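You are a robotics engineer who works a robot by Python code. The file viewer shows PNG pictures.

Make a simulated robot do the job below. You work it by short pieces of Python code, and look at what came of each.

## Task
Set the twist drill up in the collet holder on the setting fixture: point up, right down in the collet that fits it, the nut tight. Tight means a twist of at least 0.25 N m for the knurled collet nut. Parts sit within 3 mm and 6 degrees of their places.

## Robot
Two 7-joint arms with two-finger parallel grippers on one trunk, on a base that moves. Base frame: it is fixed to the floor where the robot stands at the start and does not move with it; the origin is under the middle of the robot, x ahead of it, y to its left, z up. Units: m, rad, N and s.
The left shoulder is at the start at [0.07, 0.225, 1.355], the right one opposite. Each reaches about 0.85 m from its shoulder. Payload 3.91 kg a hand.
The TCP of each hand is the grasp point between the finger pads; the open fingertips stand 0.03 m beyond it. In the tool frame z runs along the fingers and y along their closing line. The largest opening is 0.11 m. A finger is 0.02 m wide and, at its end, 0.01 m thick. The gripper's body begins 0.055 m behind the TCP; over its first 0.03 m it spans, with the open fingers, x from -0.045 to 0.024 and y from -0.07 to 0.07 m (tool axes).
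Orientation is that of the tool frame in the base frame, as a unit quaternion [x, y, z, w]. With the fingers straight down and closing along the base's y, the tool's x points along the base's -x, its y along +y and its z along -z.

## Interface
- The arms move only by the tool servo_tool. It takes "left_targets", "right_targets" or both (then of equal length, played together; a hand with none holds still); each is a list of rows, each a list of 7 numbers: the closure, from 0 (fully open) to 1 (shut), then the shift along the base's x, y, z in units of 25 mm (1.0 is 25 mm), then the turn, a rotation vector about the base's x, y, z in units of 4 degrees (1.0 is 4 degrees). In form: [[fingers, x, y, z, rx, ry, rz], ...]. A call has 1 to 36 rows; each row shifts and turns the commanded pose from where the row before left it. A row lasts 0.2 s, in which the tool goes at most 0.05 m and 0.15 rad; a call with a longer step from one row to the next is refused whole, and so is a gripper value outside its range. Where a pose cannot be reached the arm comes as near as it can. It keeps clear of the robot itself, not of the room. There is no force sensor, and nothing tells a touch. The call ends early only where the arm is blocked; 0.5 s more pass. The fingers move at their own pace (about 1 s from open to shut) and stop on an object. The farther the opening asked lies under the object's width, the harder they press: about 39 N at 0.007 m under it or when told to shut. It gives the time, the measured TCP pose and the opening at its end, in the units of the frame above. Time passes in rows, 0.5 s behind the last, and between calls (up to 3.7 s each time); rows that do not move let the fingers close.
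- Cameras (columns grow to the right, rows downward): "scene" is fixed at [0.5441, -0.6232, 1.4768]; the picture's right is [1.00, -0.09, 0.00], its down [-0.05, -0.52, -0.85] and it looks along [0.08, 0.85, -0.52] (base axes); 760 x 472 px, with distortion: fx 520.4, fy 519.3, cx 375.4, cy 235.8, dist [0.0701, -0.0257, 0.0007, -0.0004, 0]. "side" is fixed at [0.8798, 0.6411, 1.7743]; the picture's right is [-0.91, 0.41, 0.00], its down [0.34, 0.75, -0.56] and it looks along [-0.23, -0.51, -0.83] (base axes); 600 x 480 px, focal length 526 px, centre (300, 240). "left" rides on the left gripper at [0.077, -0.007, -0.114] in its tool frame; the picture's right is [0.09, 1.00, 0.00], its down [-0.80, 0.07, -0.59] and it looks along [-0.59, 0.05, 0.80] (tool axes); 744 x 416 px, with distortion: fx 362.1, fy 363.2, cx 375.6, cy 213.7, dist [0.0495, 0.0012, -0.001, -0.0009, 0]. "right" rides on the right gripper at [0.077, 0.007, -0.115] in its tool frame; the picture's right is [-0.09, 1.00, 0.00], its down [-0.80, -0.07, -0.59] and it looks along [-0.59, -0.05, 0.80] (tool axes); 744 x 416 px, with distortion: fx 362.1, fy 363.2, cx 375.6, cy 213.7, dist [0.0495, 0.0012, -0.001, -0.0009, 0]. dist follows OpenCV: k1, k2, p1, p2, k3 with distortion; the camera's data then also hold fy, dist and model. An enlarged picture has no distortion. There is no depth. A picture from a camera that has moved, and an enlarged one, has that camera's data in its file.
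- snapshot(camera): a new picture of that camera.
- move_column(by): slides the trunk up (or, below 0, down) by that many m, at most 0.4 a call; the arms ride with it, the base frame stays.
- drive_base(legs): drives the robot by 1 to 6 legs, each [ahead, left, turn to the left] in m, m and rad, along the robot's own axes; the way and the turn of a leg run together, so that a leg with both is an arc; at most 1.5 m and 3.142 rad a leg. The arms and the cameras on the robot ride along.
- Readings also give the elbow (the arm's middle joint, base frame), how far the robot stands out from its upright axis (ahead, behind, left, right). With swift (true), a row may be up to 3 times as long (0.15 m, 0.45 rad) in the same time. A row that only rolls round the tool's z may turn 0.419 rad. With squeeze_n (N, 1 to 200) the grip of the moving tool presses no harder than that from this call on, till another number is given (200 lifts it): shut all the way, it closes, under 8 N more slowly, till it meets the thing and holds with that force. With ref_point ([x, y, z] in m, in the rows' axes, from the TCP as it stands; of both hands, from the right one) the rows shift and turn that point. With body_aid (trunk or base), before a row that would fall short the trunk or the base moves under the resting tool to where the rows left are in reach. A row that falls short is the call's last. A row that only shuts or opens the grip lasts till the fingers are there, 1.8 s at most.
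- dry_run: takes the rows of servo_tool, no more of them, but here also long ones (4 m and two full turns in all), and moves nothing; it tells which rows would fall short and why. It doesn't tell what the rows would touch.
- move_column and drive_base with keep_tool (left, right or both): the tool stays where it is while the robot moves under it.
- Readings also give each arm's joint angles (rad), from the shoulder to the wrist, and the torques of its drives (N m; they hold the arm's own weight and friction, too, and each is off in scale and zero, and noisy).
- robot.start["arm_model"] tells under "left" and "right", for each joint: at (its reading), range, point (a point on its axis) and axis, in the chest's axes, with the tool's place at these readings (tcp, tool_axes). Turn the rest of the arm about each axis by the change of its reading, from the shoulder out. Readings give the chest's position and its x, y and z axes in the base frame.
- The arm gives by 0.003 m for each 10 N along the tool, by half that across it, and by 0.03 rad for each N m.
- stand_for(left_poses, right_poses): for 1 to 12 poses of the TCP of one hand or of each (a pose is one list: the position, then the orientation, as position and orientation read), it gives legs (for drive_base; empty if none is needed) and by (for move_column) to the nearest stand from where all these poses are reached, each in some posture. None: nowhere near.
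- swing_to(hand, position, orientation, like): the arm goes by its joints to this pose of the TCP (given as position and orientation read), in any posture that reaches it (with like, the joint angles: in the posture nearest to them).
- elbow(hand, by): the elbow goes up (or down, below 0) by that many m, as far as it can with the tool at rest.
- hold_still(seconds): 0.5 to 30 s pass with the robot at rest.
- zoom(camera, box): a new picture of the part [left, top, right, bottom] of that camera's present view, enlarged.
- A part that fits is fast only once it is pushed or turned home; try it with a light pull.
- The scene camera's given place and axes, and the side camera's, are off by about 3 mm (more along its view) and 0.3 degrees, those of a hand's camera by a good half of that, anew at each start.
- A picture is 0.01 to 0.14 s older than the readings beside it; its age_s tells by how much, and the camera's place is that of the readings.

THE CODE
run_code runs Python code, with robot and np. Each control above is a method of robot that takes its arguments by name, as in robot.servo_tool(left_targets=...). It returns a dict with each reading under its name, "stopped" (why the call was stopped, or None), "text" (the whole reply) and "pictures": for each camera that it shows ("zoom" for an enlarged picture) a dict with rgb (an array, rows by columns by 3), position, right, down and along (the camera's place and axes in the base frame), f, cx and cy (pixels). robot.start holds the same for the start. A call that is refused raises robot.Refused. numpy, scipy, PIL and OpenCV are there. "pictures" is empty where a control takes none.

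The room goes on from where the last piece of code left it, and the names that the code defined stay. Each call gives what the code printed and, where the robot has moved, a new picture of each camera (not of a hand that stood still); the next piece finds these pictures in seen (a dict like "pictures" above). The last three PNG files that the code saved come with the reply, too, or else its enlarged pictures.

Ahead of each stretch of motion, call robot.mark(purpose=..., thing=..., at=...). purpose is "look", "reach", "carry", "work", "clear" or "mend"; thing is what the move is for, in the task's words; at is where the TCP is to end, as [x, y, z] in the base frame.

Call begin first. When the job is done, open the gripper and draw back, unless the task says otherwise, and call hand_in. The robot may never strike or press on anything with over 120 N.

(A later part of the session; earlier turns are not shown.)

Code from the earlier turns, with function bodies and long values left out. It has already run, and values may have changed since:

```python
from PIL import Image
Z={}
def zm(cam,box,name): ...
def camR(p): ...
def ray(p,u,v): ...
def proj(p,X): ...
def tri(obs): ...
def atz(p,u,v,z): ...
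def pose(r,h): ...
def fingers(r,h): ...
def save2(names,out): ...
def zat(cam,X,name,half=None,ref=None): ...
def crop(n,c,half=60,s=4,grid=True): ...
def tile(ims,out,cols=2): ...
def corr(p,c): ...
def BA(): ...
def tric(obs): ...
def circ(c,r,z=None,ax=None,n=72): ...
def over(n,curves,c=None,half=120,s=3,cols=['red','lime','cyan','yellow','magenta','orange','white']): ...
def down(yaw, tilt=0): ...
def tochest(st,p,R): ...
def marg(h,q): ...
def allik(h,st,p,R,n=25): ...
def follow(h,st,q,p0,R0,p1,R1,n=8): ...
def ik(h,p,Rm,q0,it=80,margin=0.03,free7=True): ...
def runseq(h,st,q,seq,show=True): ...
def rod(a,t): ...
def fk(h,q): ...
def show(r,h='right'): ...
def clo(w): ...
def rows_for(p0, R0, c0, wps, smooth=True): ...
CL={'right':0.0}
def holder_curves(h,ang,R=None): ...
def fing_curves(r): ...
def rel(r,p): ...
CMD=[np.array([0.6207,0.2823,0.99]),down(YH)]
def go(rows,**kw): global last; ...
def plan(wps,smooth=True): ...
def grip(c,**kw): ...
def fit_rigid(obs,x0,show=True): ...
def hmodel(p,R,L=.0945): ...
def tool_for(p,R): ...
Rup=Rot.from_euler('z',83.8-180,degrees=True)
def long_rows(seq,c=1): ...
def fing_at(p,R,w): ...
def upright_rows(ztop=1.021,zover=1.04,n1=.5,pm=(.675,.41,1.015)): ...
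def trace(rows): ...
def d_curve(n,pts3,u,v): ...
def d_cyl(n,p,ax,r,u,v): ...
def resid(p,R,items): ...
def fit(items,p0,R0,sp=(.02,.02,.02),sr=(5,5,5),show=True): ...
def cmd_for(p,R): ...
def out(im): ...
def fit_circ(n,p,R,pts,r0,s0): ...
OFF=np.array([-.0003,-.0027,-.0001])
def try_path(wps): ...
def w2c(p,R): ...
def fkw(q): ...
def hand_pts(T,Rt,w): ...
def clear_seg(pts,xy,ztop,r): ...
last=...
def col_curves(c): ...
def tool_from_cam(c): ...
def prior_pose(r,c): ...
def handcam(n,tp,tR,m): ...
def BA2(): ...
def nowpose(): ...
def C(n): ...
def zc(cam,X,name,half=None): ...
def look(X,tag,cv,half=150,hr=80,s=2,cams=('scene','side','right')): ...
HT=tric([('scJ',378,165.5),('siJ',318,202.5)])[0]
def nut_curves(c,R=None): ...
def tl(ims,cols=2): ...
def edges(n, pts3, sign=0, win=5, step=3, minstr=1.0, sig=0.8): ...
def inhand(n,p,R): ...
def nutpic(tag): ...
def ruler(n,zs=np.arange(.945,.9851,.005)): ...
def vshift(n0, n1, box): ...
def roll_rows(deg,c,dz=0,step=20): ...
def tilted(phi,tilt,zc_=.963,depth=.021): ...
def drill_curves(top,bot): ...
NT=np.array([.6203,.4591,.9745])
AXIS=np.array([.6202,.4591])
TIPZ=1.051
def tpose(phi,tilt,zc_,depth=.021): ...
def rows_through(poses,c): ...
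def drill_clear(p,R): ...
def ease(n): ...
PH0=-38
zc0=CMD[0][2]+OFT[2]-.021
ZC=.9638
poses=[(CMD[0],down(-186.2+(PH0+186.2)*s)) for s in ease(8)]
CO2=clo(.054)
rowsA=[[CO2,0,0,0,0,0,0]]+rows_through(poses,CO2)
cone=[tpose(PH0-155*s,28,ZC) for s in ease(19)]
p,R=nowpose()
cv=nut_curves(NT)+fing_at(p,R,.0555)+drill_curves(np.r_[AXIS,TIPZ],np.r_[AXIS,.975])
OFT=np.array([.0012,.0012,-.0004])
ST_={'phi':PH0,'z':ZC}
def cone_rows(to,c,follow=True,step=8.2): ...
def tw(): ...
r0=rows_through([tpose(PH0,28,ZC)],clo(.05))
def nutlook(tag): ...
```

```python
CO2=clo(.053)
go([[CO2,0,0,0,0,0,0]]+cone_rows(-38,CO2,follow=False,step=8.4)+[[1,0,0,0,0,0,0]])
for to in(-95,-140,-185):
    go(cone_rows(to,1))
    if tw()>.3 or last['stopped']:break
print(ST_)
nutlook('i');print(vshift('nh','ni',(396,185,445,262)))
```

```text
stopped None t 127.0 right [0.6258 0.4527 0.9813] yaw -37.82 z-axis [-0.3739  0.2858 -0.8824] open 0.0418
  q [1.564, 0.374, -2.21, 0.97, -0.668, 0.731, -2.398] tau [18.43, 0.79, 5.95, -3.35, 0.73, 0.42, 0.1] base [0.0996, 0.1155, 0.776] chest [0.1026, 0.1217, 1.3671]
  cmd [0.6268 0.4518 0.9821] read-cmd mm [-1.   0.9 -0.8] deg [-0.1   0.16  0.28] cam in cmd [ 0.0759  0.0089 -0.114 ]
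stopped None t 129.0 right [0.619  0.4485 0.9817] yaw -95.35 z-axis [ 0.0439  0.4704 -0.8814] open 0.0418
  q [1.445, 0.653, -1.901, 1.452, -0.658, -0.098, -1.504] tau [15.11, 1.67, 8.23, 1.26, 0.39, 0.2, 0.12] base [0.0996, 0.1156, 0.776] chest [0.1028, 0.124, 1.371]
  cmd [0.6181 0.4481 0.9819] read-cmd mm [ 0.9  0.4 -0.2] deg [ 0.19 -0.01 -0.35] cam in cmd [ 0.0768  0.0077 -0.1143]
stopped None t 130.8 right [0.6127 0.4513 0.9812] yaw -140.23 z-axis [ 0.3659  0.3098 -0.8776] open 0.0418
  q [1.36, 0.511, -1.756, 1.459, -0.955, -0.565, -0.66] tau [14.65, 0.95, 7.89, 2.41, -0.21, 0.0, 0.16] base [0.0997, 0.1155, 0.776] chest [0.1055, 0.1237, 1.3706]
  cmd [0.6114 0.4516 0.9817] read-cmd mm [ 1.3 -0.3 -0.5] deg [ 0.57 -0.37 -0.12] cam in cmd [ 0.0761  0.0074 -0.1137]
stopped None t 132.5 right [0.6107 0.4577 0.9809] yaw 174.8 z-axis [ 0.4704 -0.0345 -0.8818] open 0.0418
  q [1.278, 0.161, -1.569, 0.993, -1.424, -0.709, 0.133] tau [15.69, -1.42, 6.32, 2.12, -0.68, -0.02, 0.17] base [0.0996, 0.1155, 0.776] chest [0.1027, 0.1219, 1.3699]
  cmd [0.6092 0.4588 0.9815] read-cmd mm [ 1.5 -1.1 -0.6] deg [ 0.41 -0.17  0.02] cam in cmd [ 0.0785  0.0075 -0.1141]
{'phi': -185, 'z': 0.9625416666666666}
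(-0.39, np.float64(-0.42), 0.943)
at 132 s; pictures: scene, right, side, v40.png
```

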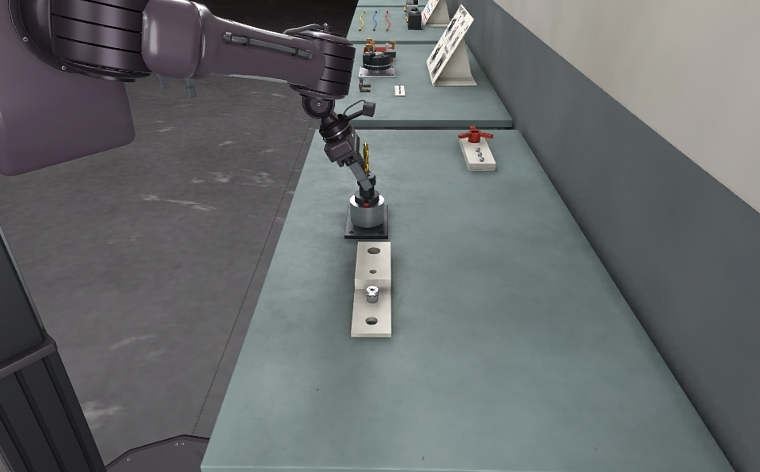

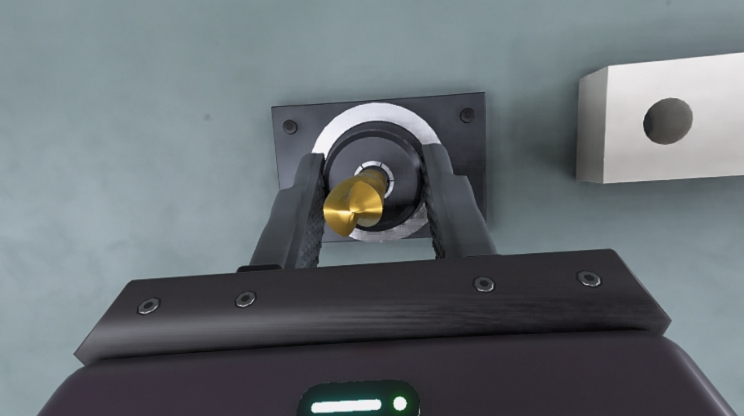

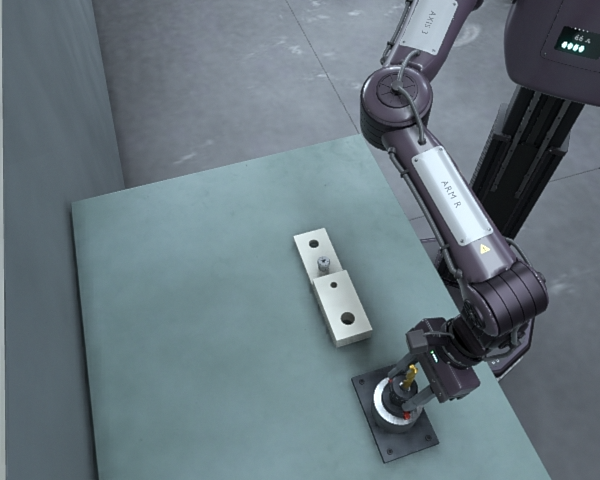

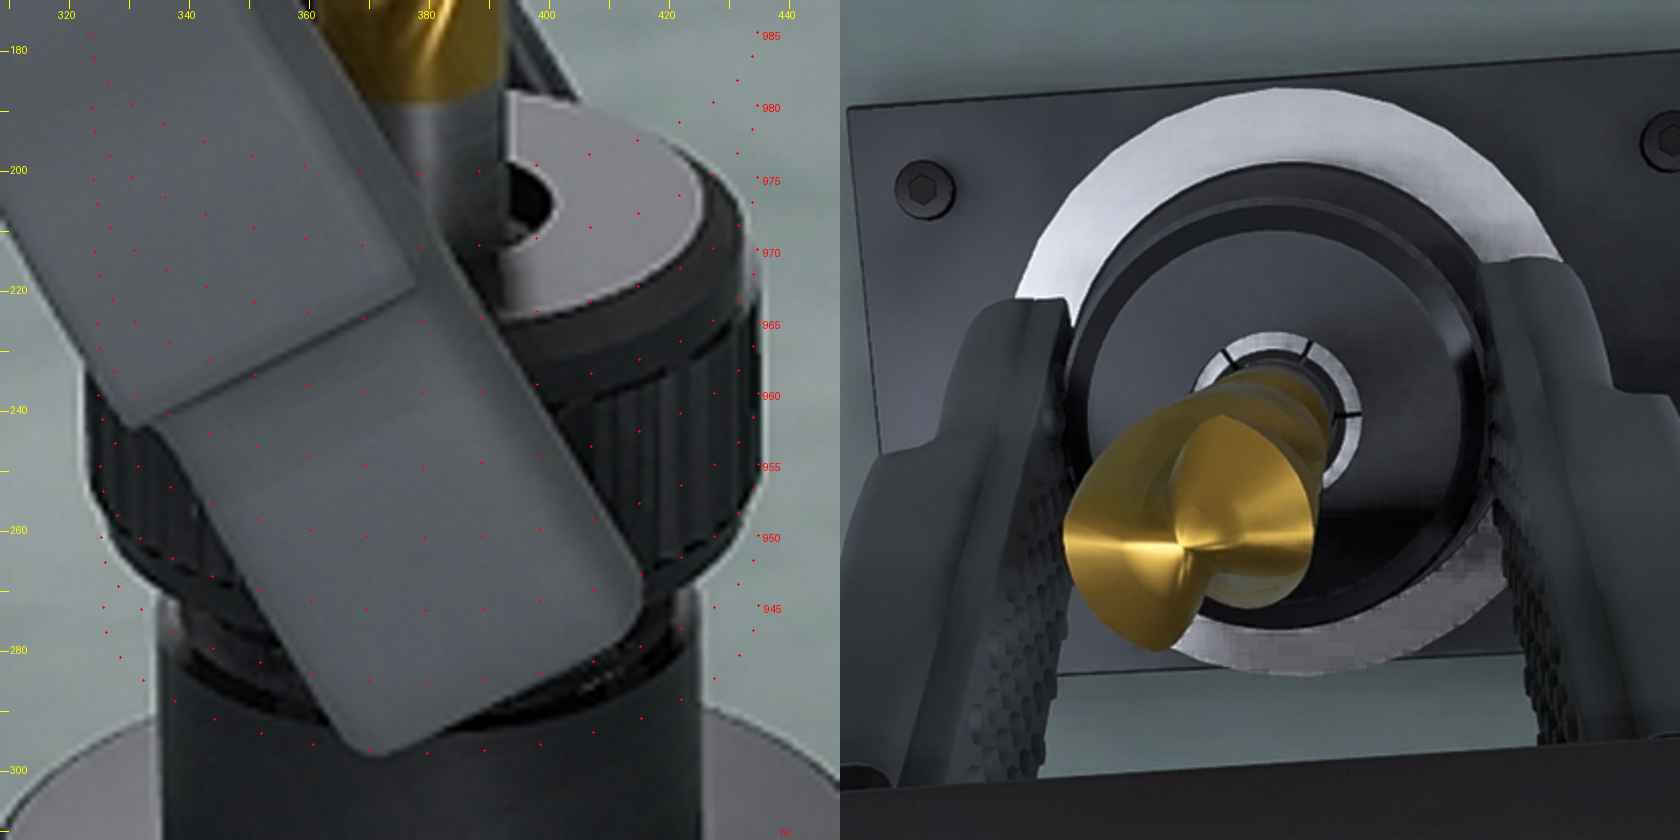

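```python
go([[CO2,0,0,0,0,0,0]]+cone_rows(-38,CO2,follow=False,step=8.4)+[[1,0,0,0,0,0,0]])
for to in(-87,-136,-185):
    go(cone_rows(to,1))
    if tw()>.3 or last['stopped']:break
print(ST_)
nutlook('j');print(vshift('ni','nj',(412,185,445,262)))
```

```text
stopped None t 138.5 right [0.6281 0.4516 0.9826] yaw -37.92 z-axis [-0.3718  0.2856 -0.8833] open 0.0414
  q [1.555, 0.374, -2.199, 0.96, -0.681, 0.728, -2.414] tau [16.54, 0.28, 5.43, -1.65, 0.49, 0.63, 0.08] base [0.0996, 0.1155, 0.776] chest [0.1023, 0.1213, 1.3705]
  cmd [0.6268 0.4518 0.9815] read-cmd mm [ 1.3 -0.2  1.1] deg [-0.16  0.07  0.16] cam in cmd [ 0.0771  0.0102 -0.1151]
stopped None t 140.2 right [0.6211 0.4464 0.9822] yaw -87.0 z-axis [-0.0246  0.4675 -0.8836] open 0.0414
  q [1.449, 0.651, -1.899, 1.41, -0.668, 0.005, -1.658] tau [14.19, 0.24, 7.61, 1.07, 0.42, 0.51, 0.05] base [0.0996, 0.1156, 0.776] chest [0.1026, 0.1212, 1.3705]
  cmd [0.6195 0.4481 0.9813] read-cmd mm [ 1.6 -1.7  0.9] deg [-0.08 -0.    0.01] cam in cmd [ 0.0785  0.0084 -0.1158]
stopped None t 141.9 right [0.613  0.4514 0.9825] yaw -136.43 z-axis [ 0.3397  0.3218 -0.8837] open 0.0414
  q [1.367, 0.531, -1.754, 1.468, -0.937, -0.532, -0.738] tau [13.45, -0.22, 7.35, 2.05, 0.27, 0.22, 0.12] base [0.0996, 0.1155, 0.776] chest [0.1039, 0.1205, 1.3699]
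  cmd [0.6119 0.4511 0.9811] read-cmd mm [1.1 0.3 1.4] deg [-0.11  0.03 -0.45] cam in cmd [ 0.0791  0.0086 -0.115 ]
stopped None t 143.7 right [0.6111 0.4589 0.9807] yaw 175.24 z-axis [ 0.4738 -0.037  -0.8799] open 0.0414
  q [1.278, 0.161, -1.559, 0.997, -1.435, -0.719, 0.127] tau [14.53, -0.78, 5.87, 1.3, -0.7, 0.49, 0.38] base [0.0996, 0.1155, 0.776] chest [0.1038, 0.123, 1.3685]
  cmd [0.6092 0.4588 0.9809] read-cmd mm [ 1.9  0.1 -0.2] deg [ 0.09 -0.38  0.3 ] cam in cmd [ 0.0779  0.0065 -0.1157]
{'phi': -185, 'z': 0.9619291666666666}
(0.44, np.float64(-0.78), 0.993)
at 144 s; pictures: scene, side, v41.png
```

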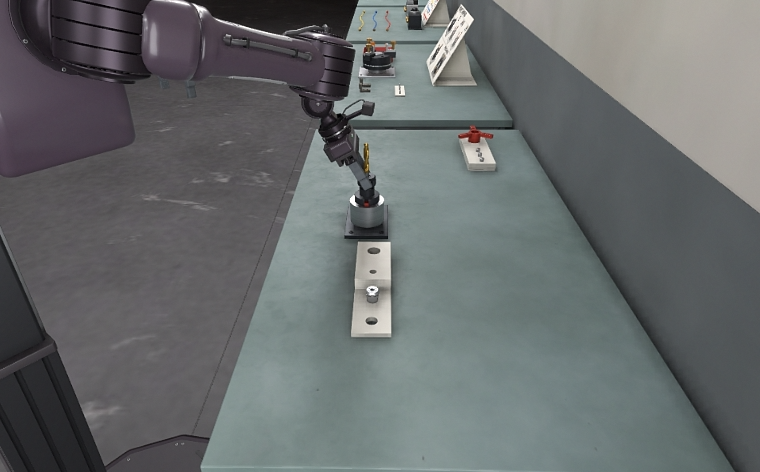

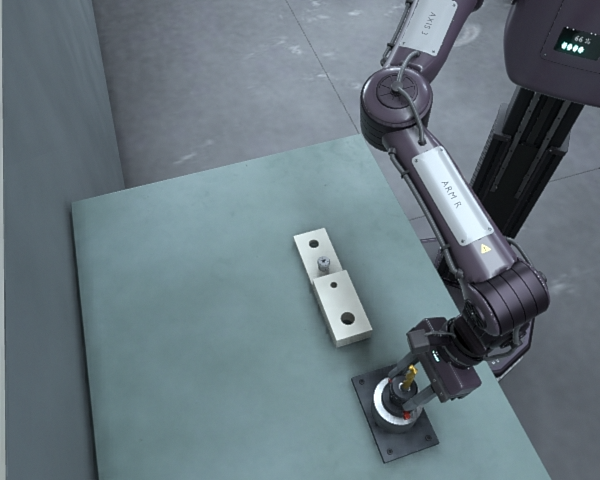

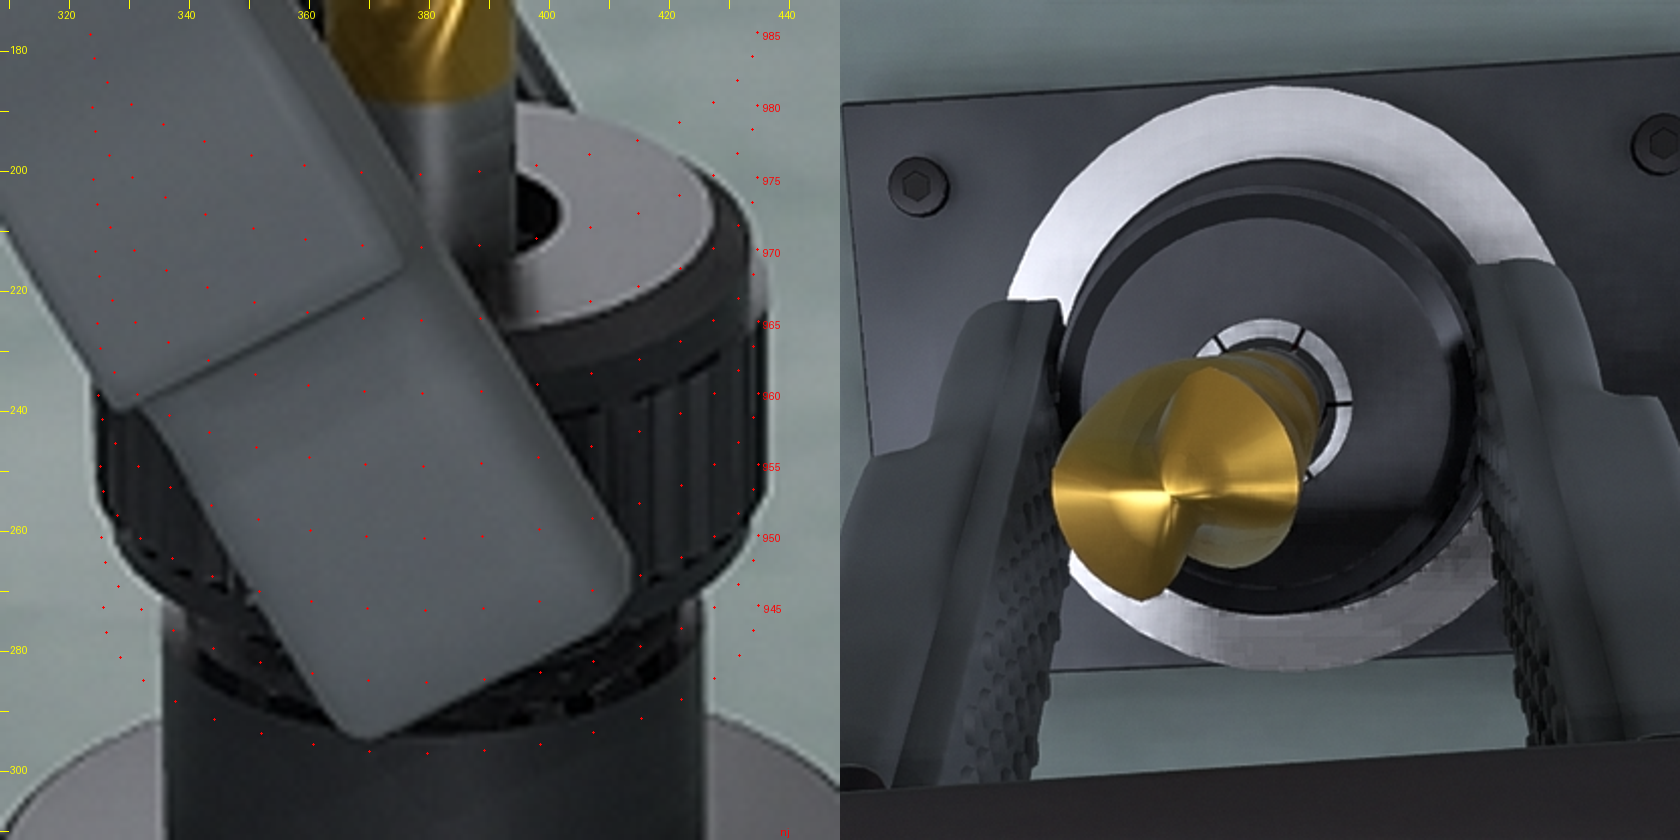

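```python
go(cone_rows(-192,1,step=3.5))
nutlook('k')
```

```text
stopped None t 144.6 right [0.6088 0.4591 0.9822] yaw 167.93 z-axis [ 0.4645 -0.0916 -0.8808] open 0.0411
  q [1.274, 0.093, -1.539, 0.874, -1.477, -0.716, 0.215] tau [15.86, -0.16, 5.15, 1.1, -0.31, -0.11, 0.2] base [0.0996, 0.1155, 0.776] chest [0.1004, 0.1221, 1.3681]
  cmd [0.6094 0.4599 0.9808] read-cmd mm [-0.6 -0.8  1.4] deg [ 0.32 -0.33  0.13] cam in cmd [ 0.0786  0.0064 -0.1158]
at 145 s; pictures: scene, right, side, v42.png
```

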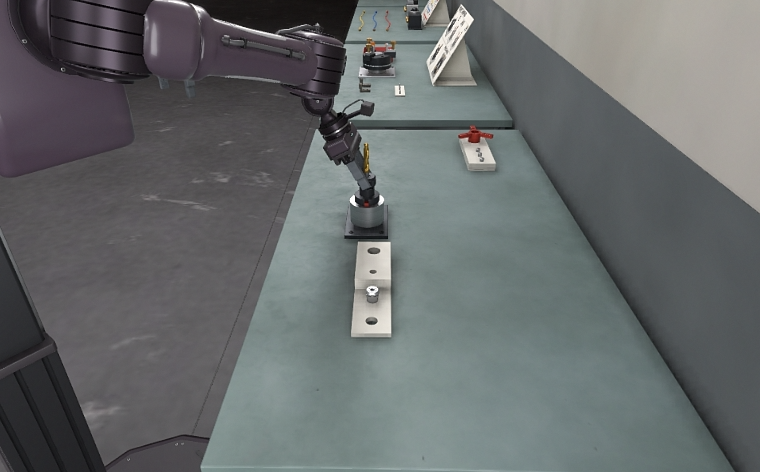

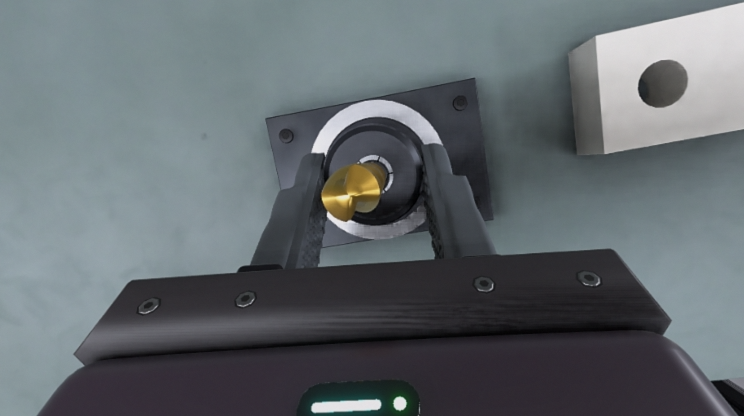

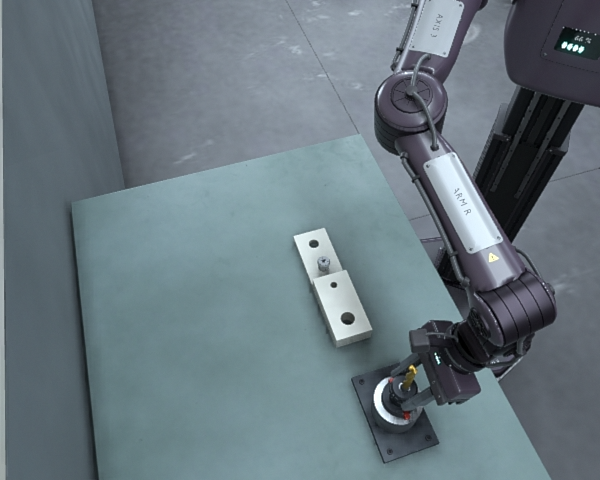

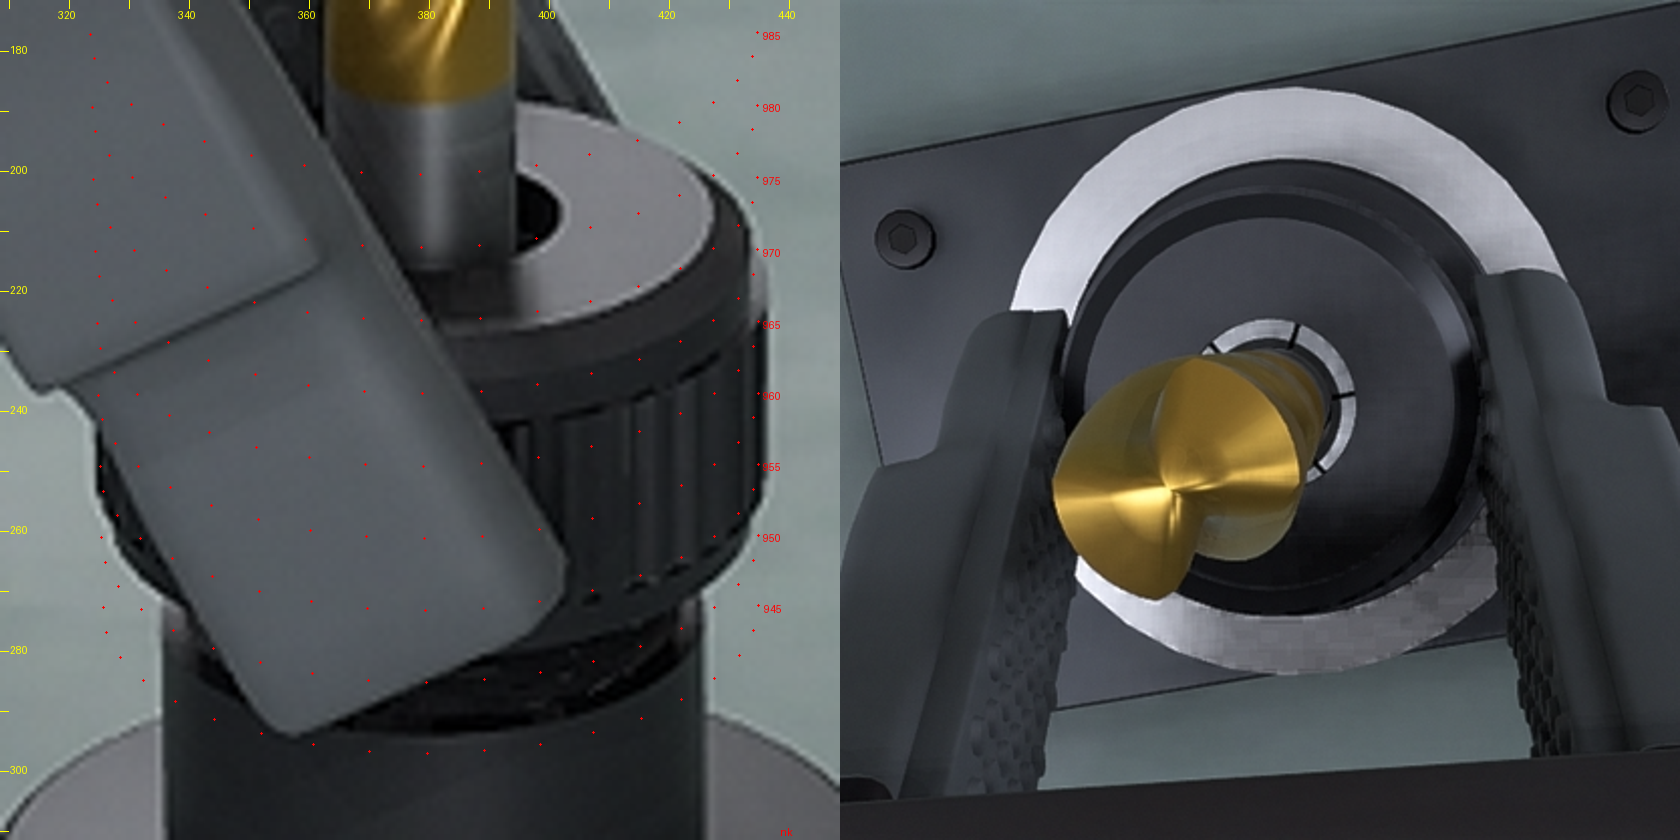

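```python
go([[CO2,0,0,0,0,0,0]]+cone_rows(-75,CO2,follow=False,step=8.4)+[[1,0,0,0,0,0,0]])
print('baseline',tw())
for to in(-99,-123,-147,-171):
    go(cone_rows(to,1,follow=True,step=6))
    zc('scene',HT,'nl%d'%-to)
    if tw()>.6 or last['stopped']:break
print(ST_)
nutlook('l')
```

```text
stopped None t 149.8 right [0.6228 0.4474 0.9826] yaw -75.05 z-axis [-0.1231  0.4516 -0.8837] open 0.0407
  q [1.491, 0.623, -1.958, 1.337, -0.661, 0.18, -1.841] tau [14.78, -0.37, 6.91, 0.56, 0.22, 0.62, 0.14] base [0.0996, 0.1155, 0.776] chest [0.1038, 0.1211, 1.3666]
  cmd [0.6216 0.4484 0.9808] read-cmd mm [ 1.2 -1.   1.8] deg [-0.12  0.09  0.02] cam in cmd [ 0.0773  0.0082 -0.1162]
baseline 0.14
stopped None t 151.2 right [0.619  0.4469 0.9819] yaw -98.51 z-axis [ 0.0644  0.4631 -0.8839] open 0.0407
  q [1.438, 0.658, -1.873, 1.47, -0.689, -0.136, -1.456] tau [14.37, -0.26, 8.37, 1.44, 0.8, 0.21, 0.43] base [0.0996, 0.1155, 0.776] chest [0.104, 0.1208, 1.3666]
  cmd [0.6175 0.4482 0.9807] read-cmd mm [ 1.5 -1.3  1.2] deg [-0.08  0.26  0.62] cam in cmd [ 0.0768  0.0084 -0.1157]
stopped None t 152.6 right [0.6136 0.4493 0.9826] yaw -122.35 z-axis [ 0.2493  0.3965 -0.8835] open 0.0407
  q [1.386, 0.604, -1.792, 1.503, -0.813, -0.41, -1.025] tau [14.4, -0.39, 8.53, 0.89, 1.07, -0.14, 0.53] base [0.0996, 0.1155, 0.776] chest [0.1039, 0.1199, 1.3667]
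  cmd [0.6136 0.4496 0.9806] read-cmd mm [-0.  -0.3  2. ] deg [-0.02  0.11  0.69] cam in cmd [ 0.0789  0.0086 -0.1152]
stopped None t 153.8 right [0.6123 0.4519 0.9821] yaw -145.84 z-axis [ 0.3893  0.2658 -0.8819] open 0.0407
  q [1.351, 0.473, -1.721, 1.424, -1.04, -0.593, -0.545] tau [14.04, -0.55, 7.87, 1.08, 0.6, -0.1, 0.67] base [0.0996, 0.1155, 0.776] chest [0.1028, 0.1224, 1.3668]
  cmd [0.6107 0.4525 0.9805] read-cmd mm [ 1.6 -0.6  1.6] deg [ 0.13 -0.06  1.2 ] cam in cmd [ 0.0783  0.0068 -0.1152]
{'phi': -147, 'z': 0.9616}
at 154 s; pictures: scene, right, side, v43.png
```

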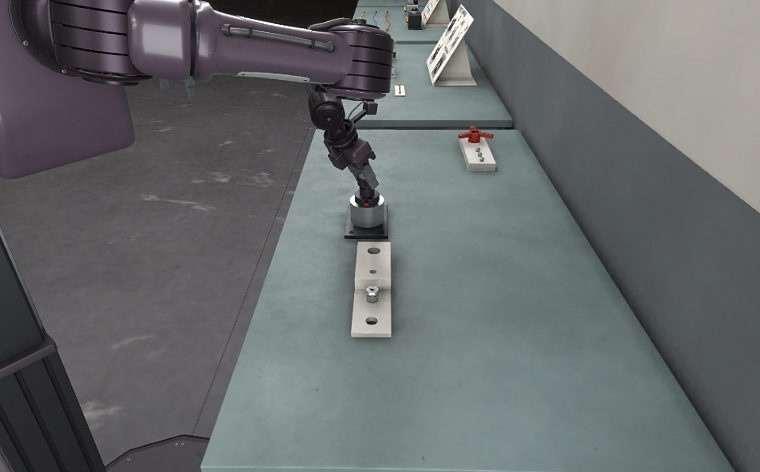

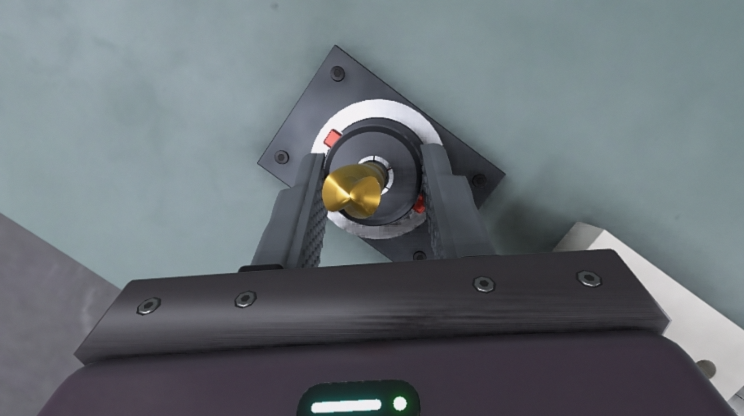

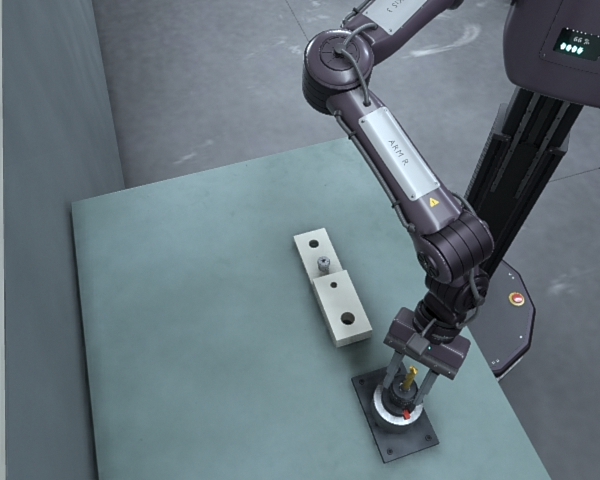

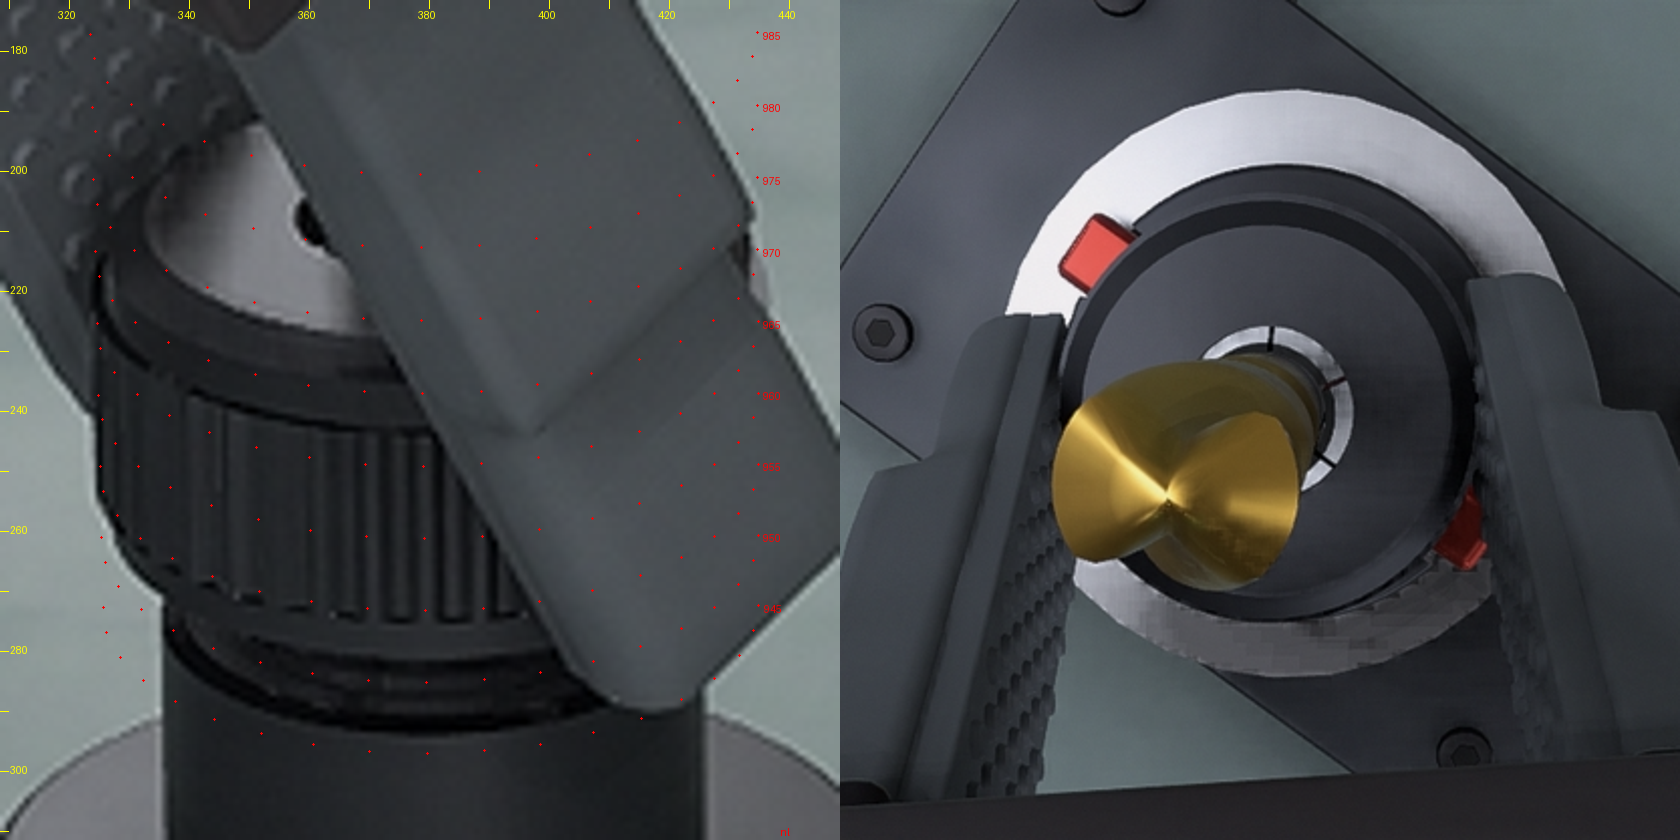

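```python
g=CMD[0].copy();R0=CMD[1];zt_=R0.apply([0,0,1]);hz=np.r_[zt_[:2],0]/np.linalg.norm(zt_[:2])
end=g-.06*zt_-.09*hz+[0,0,.06]
robot.mark(purpose='clear',thing='collet nut',at=[float(x) for x in end])
rows=[[clo(.06),0,0,0,0,0,0]]
CL['right']=clo(.06)
rows+=plan([(g-.02*zt_,R0,clo(.065),.01),(g-.06*zt_-.01*hz,R0,clo(.08),.022),(end,R0,0,.03)])
print(robot.dry_run(right_targets=rows)['text'],min(round(1e3*drill_clear(p-OFF,R)) for p,R in trace(rows)))
go(rows)
zc('scene',np.r_[AXIS,.98],'scz');zc('side',np.r_[AXIS,.98],'siz')
top=np.r_[AXIS,.9606]
cv=hmodel(top,Rup)[1:2]+drill_curves(np.r_[AXIS,1.0505],np.r_[AXIS,.975])+nut_curves(np.r_[AXIS,.9722])[:2]
tl([over('scz',cv,half=220,s=2,c=(380,236)),over('siz',cv,half=220,s=2,c=(300,240))])
out(crop('scz',proj(C('scz'),np.r_[AXIS,.93])[0],115,4))
```

```text
every row is in reach 9
stopped None t 157.9 right [0.5119 0.3884 1.0953] yaw -146.76 z-axis [ 0.3944  0.2532 -0.8834] open 0.1096
  q [1.74, 0.478, -1.874, 1.981, -1.367, -0.438, 0.124] tau [13.5, 0.11, 7.64, -0.75, -0.07, -0.42, 0.07] base [0.0996, 0.1155, 0.776] chest [0.102, 0.1209, 1.3718]
  cmd [0.5116 0.3882 1.0935] read-cmd mm [0.3 0.2 1.8] deg [-0.22 -0.08  0.12] cam in cmd [ 0.0786  0.0076 -0.115 ]
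at 158 s; pictures: scene, right, side, v44.png, v45.png
```

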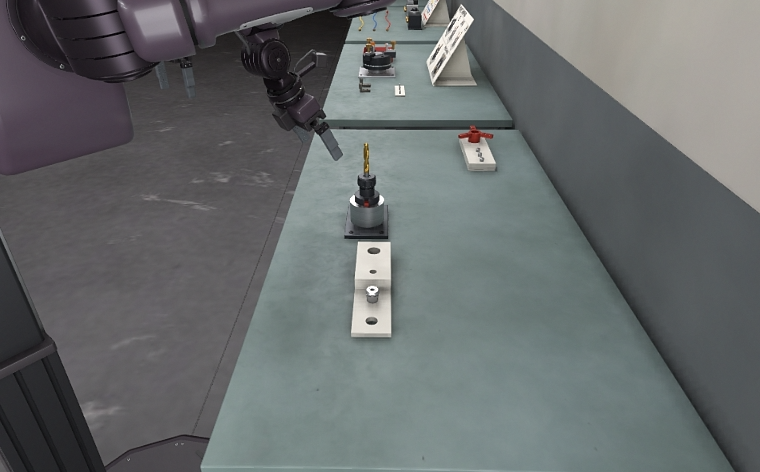

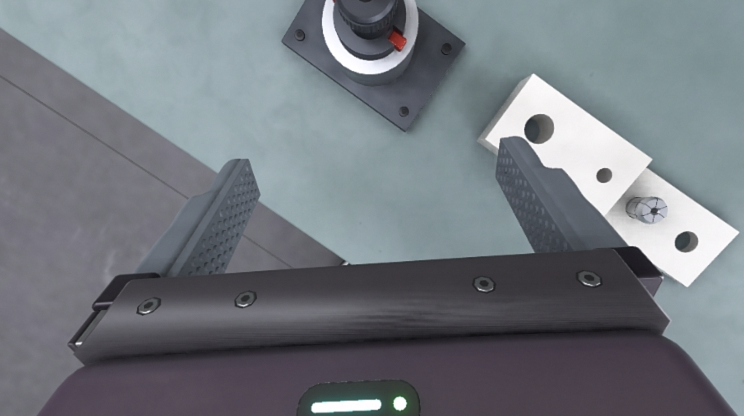

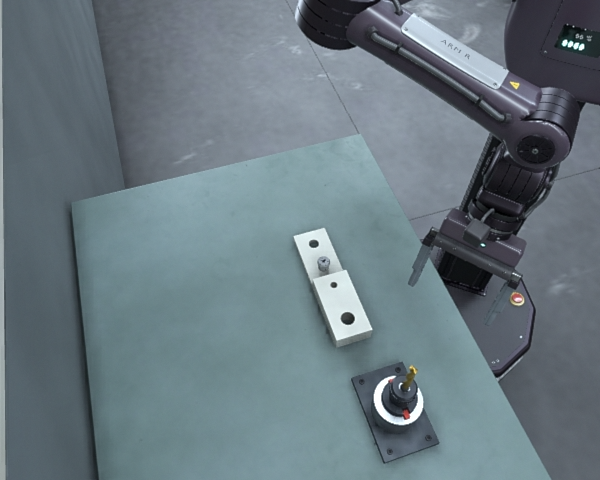

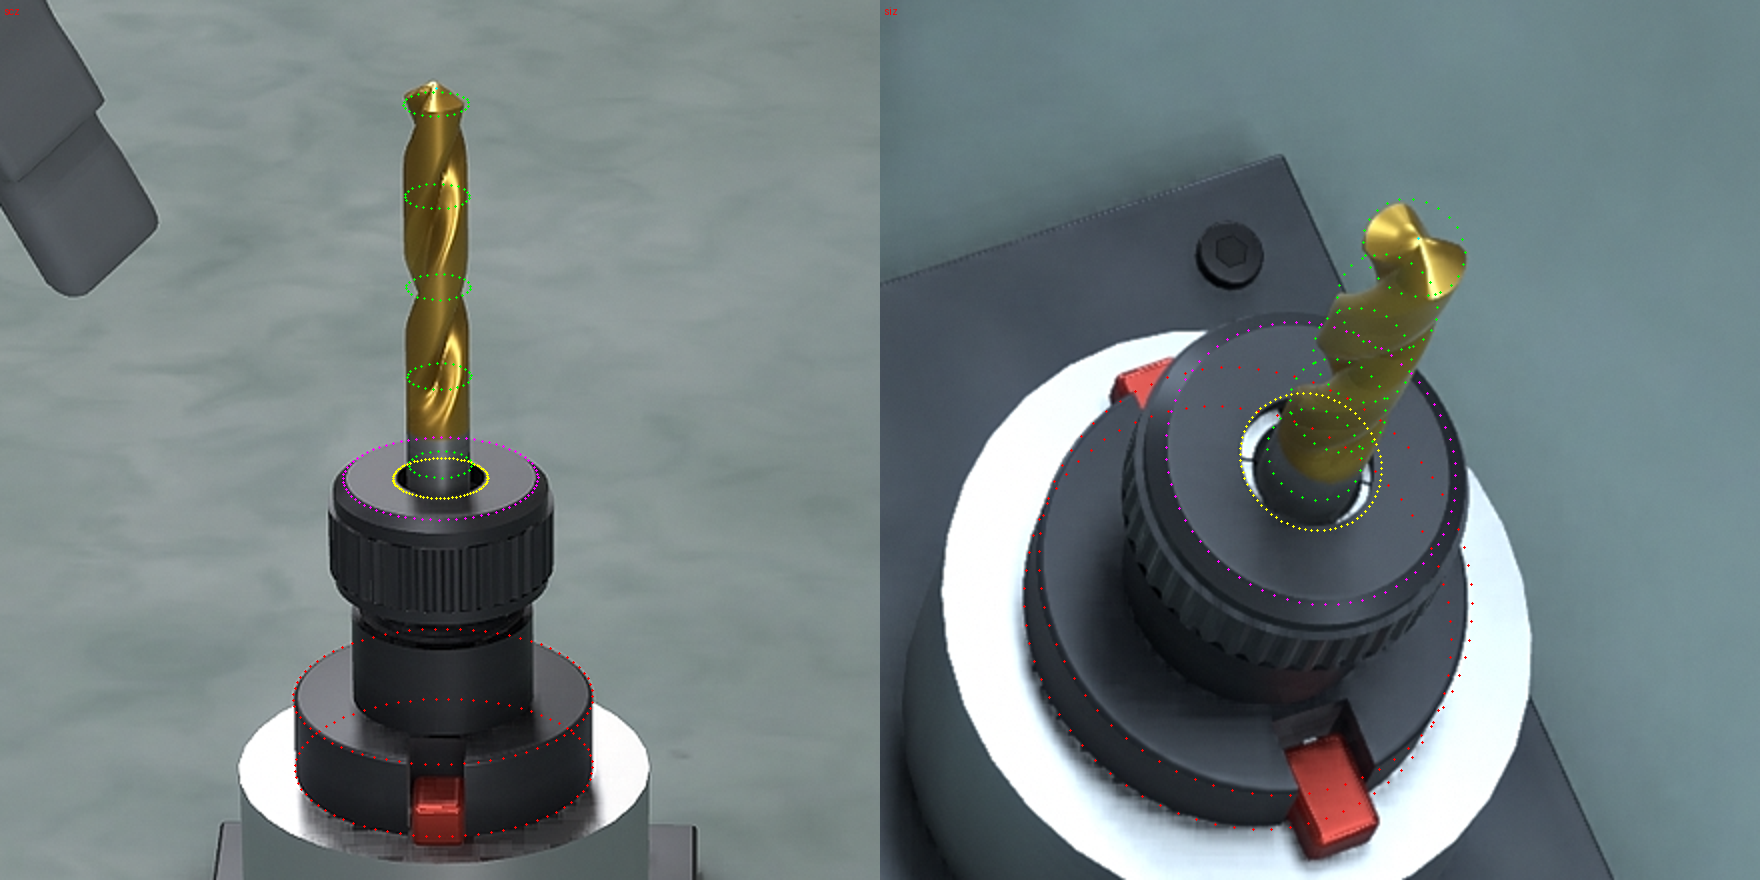

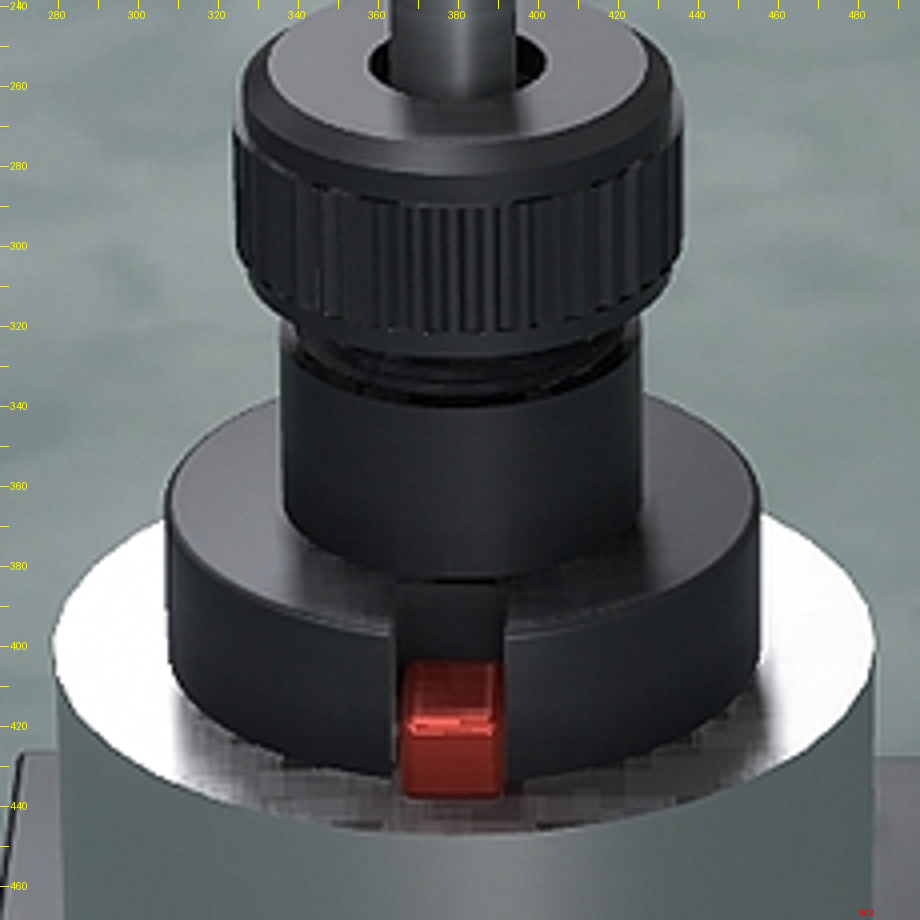

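Request:
hand_in()

```text
Handed in.
```

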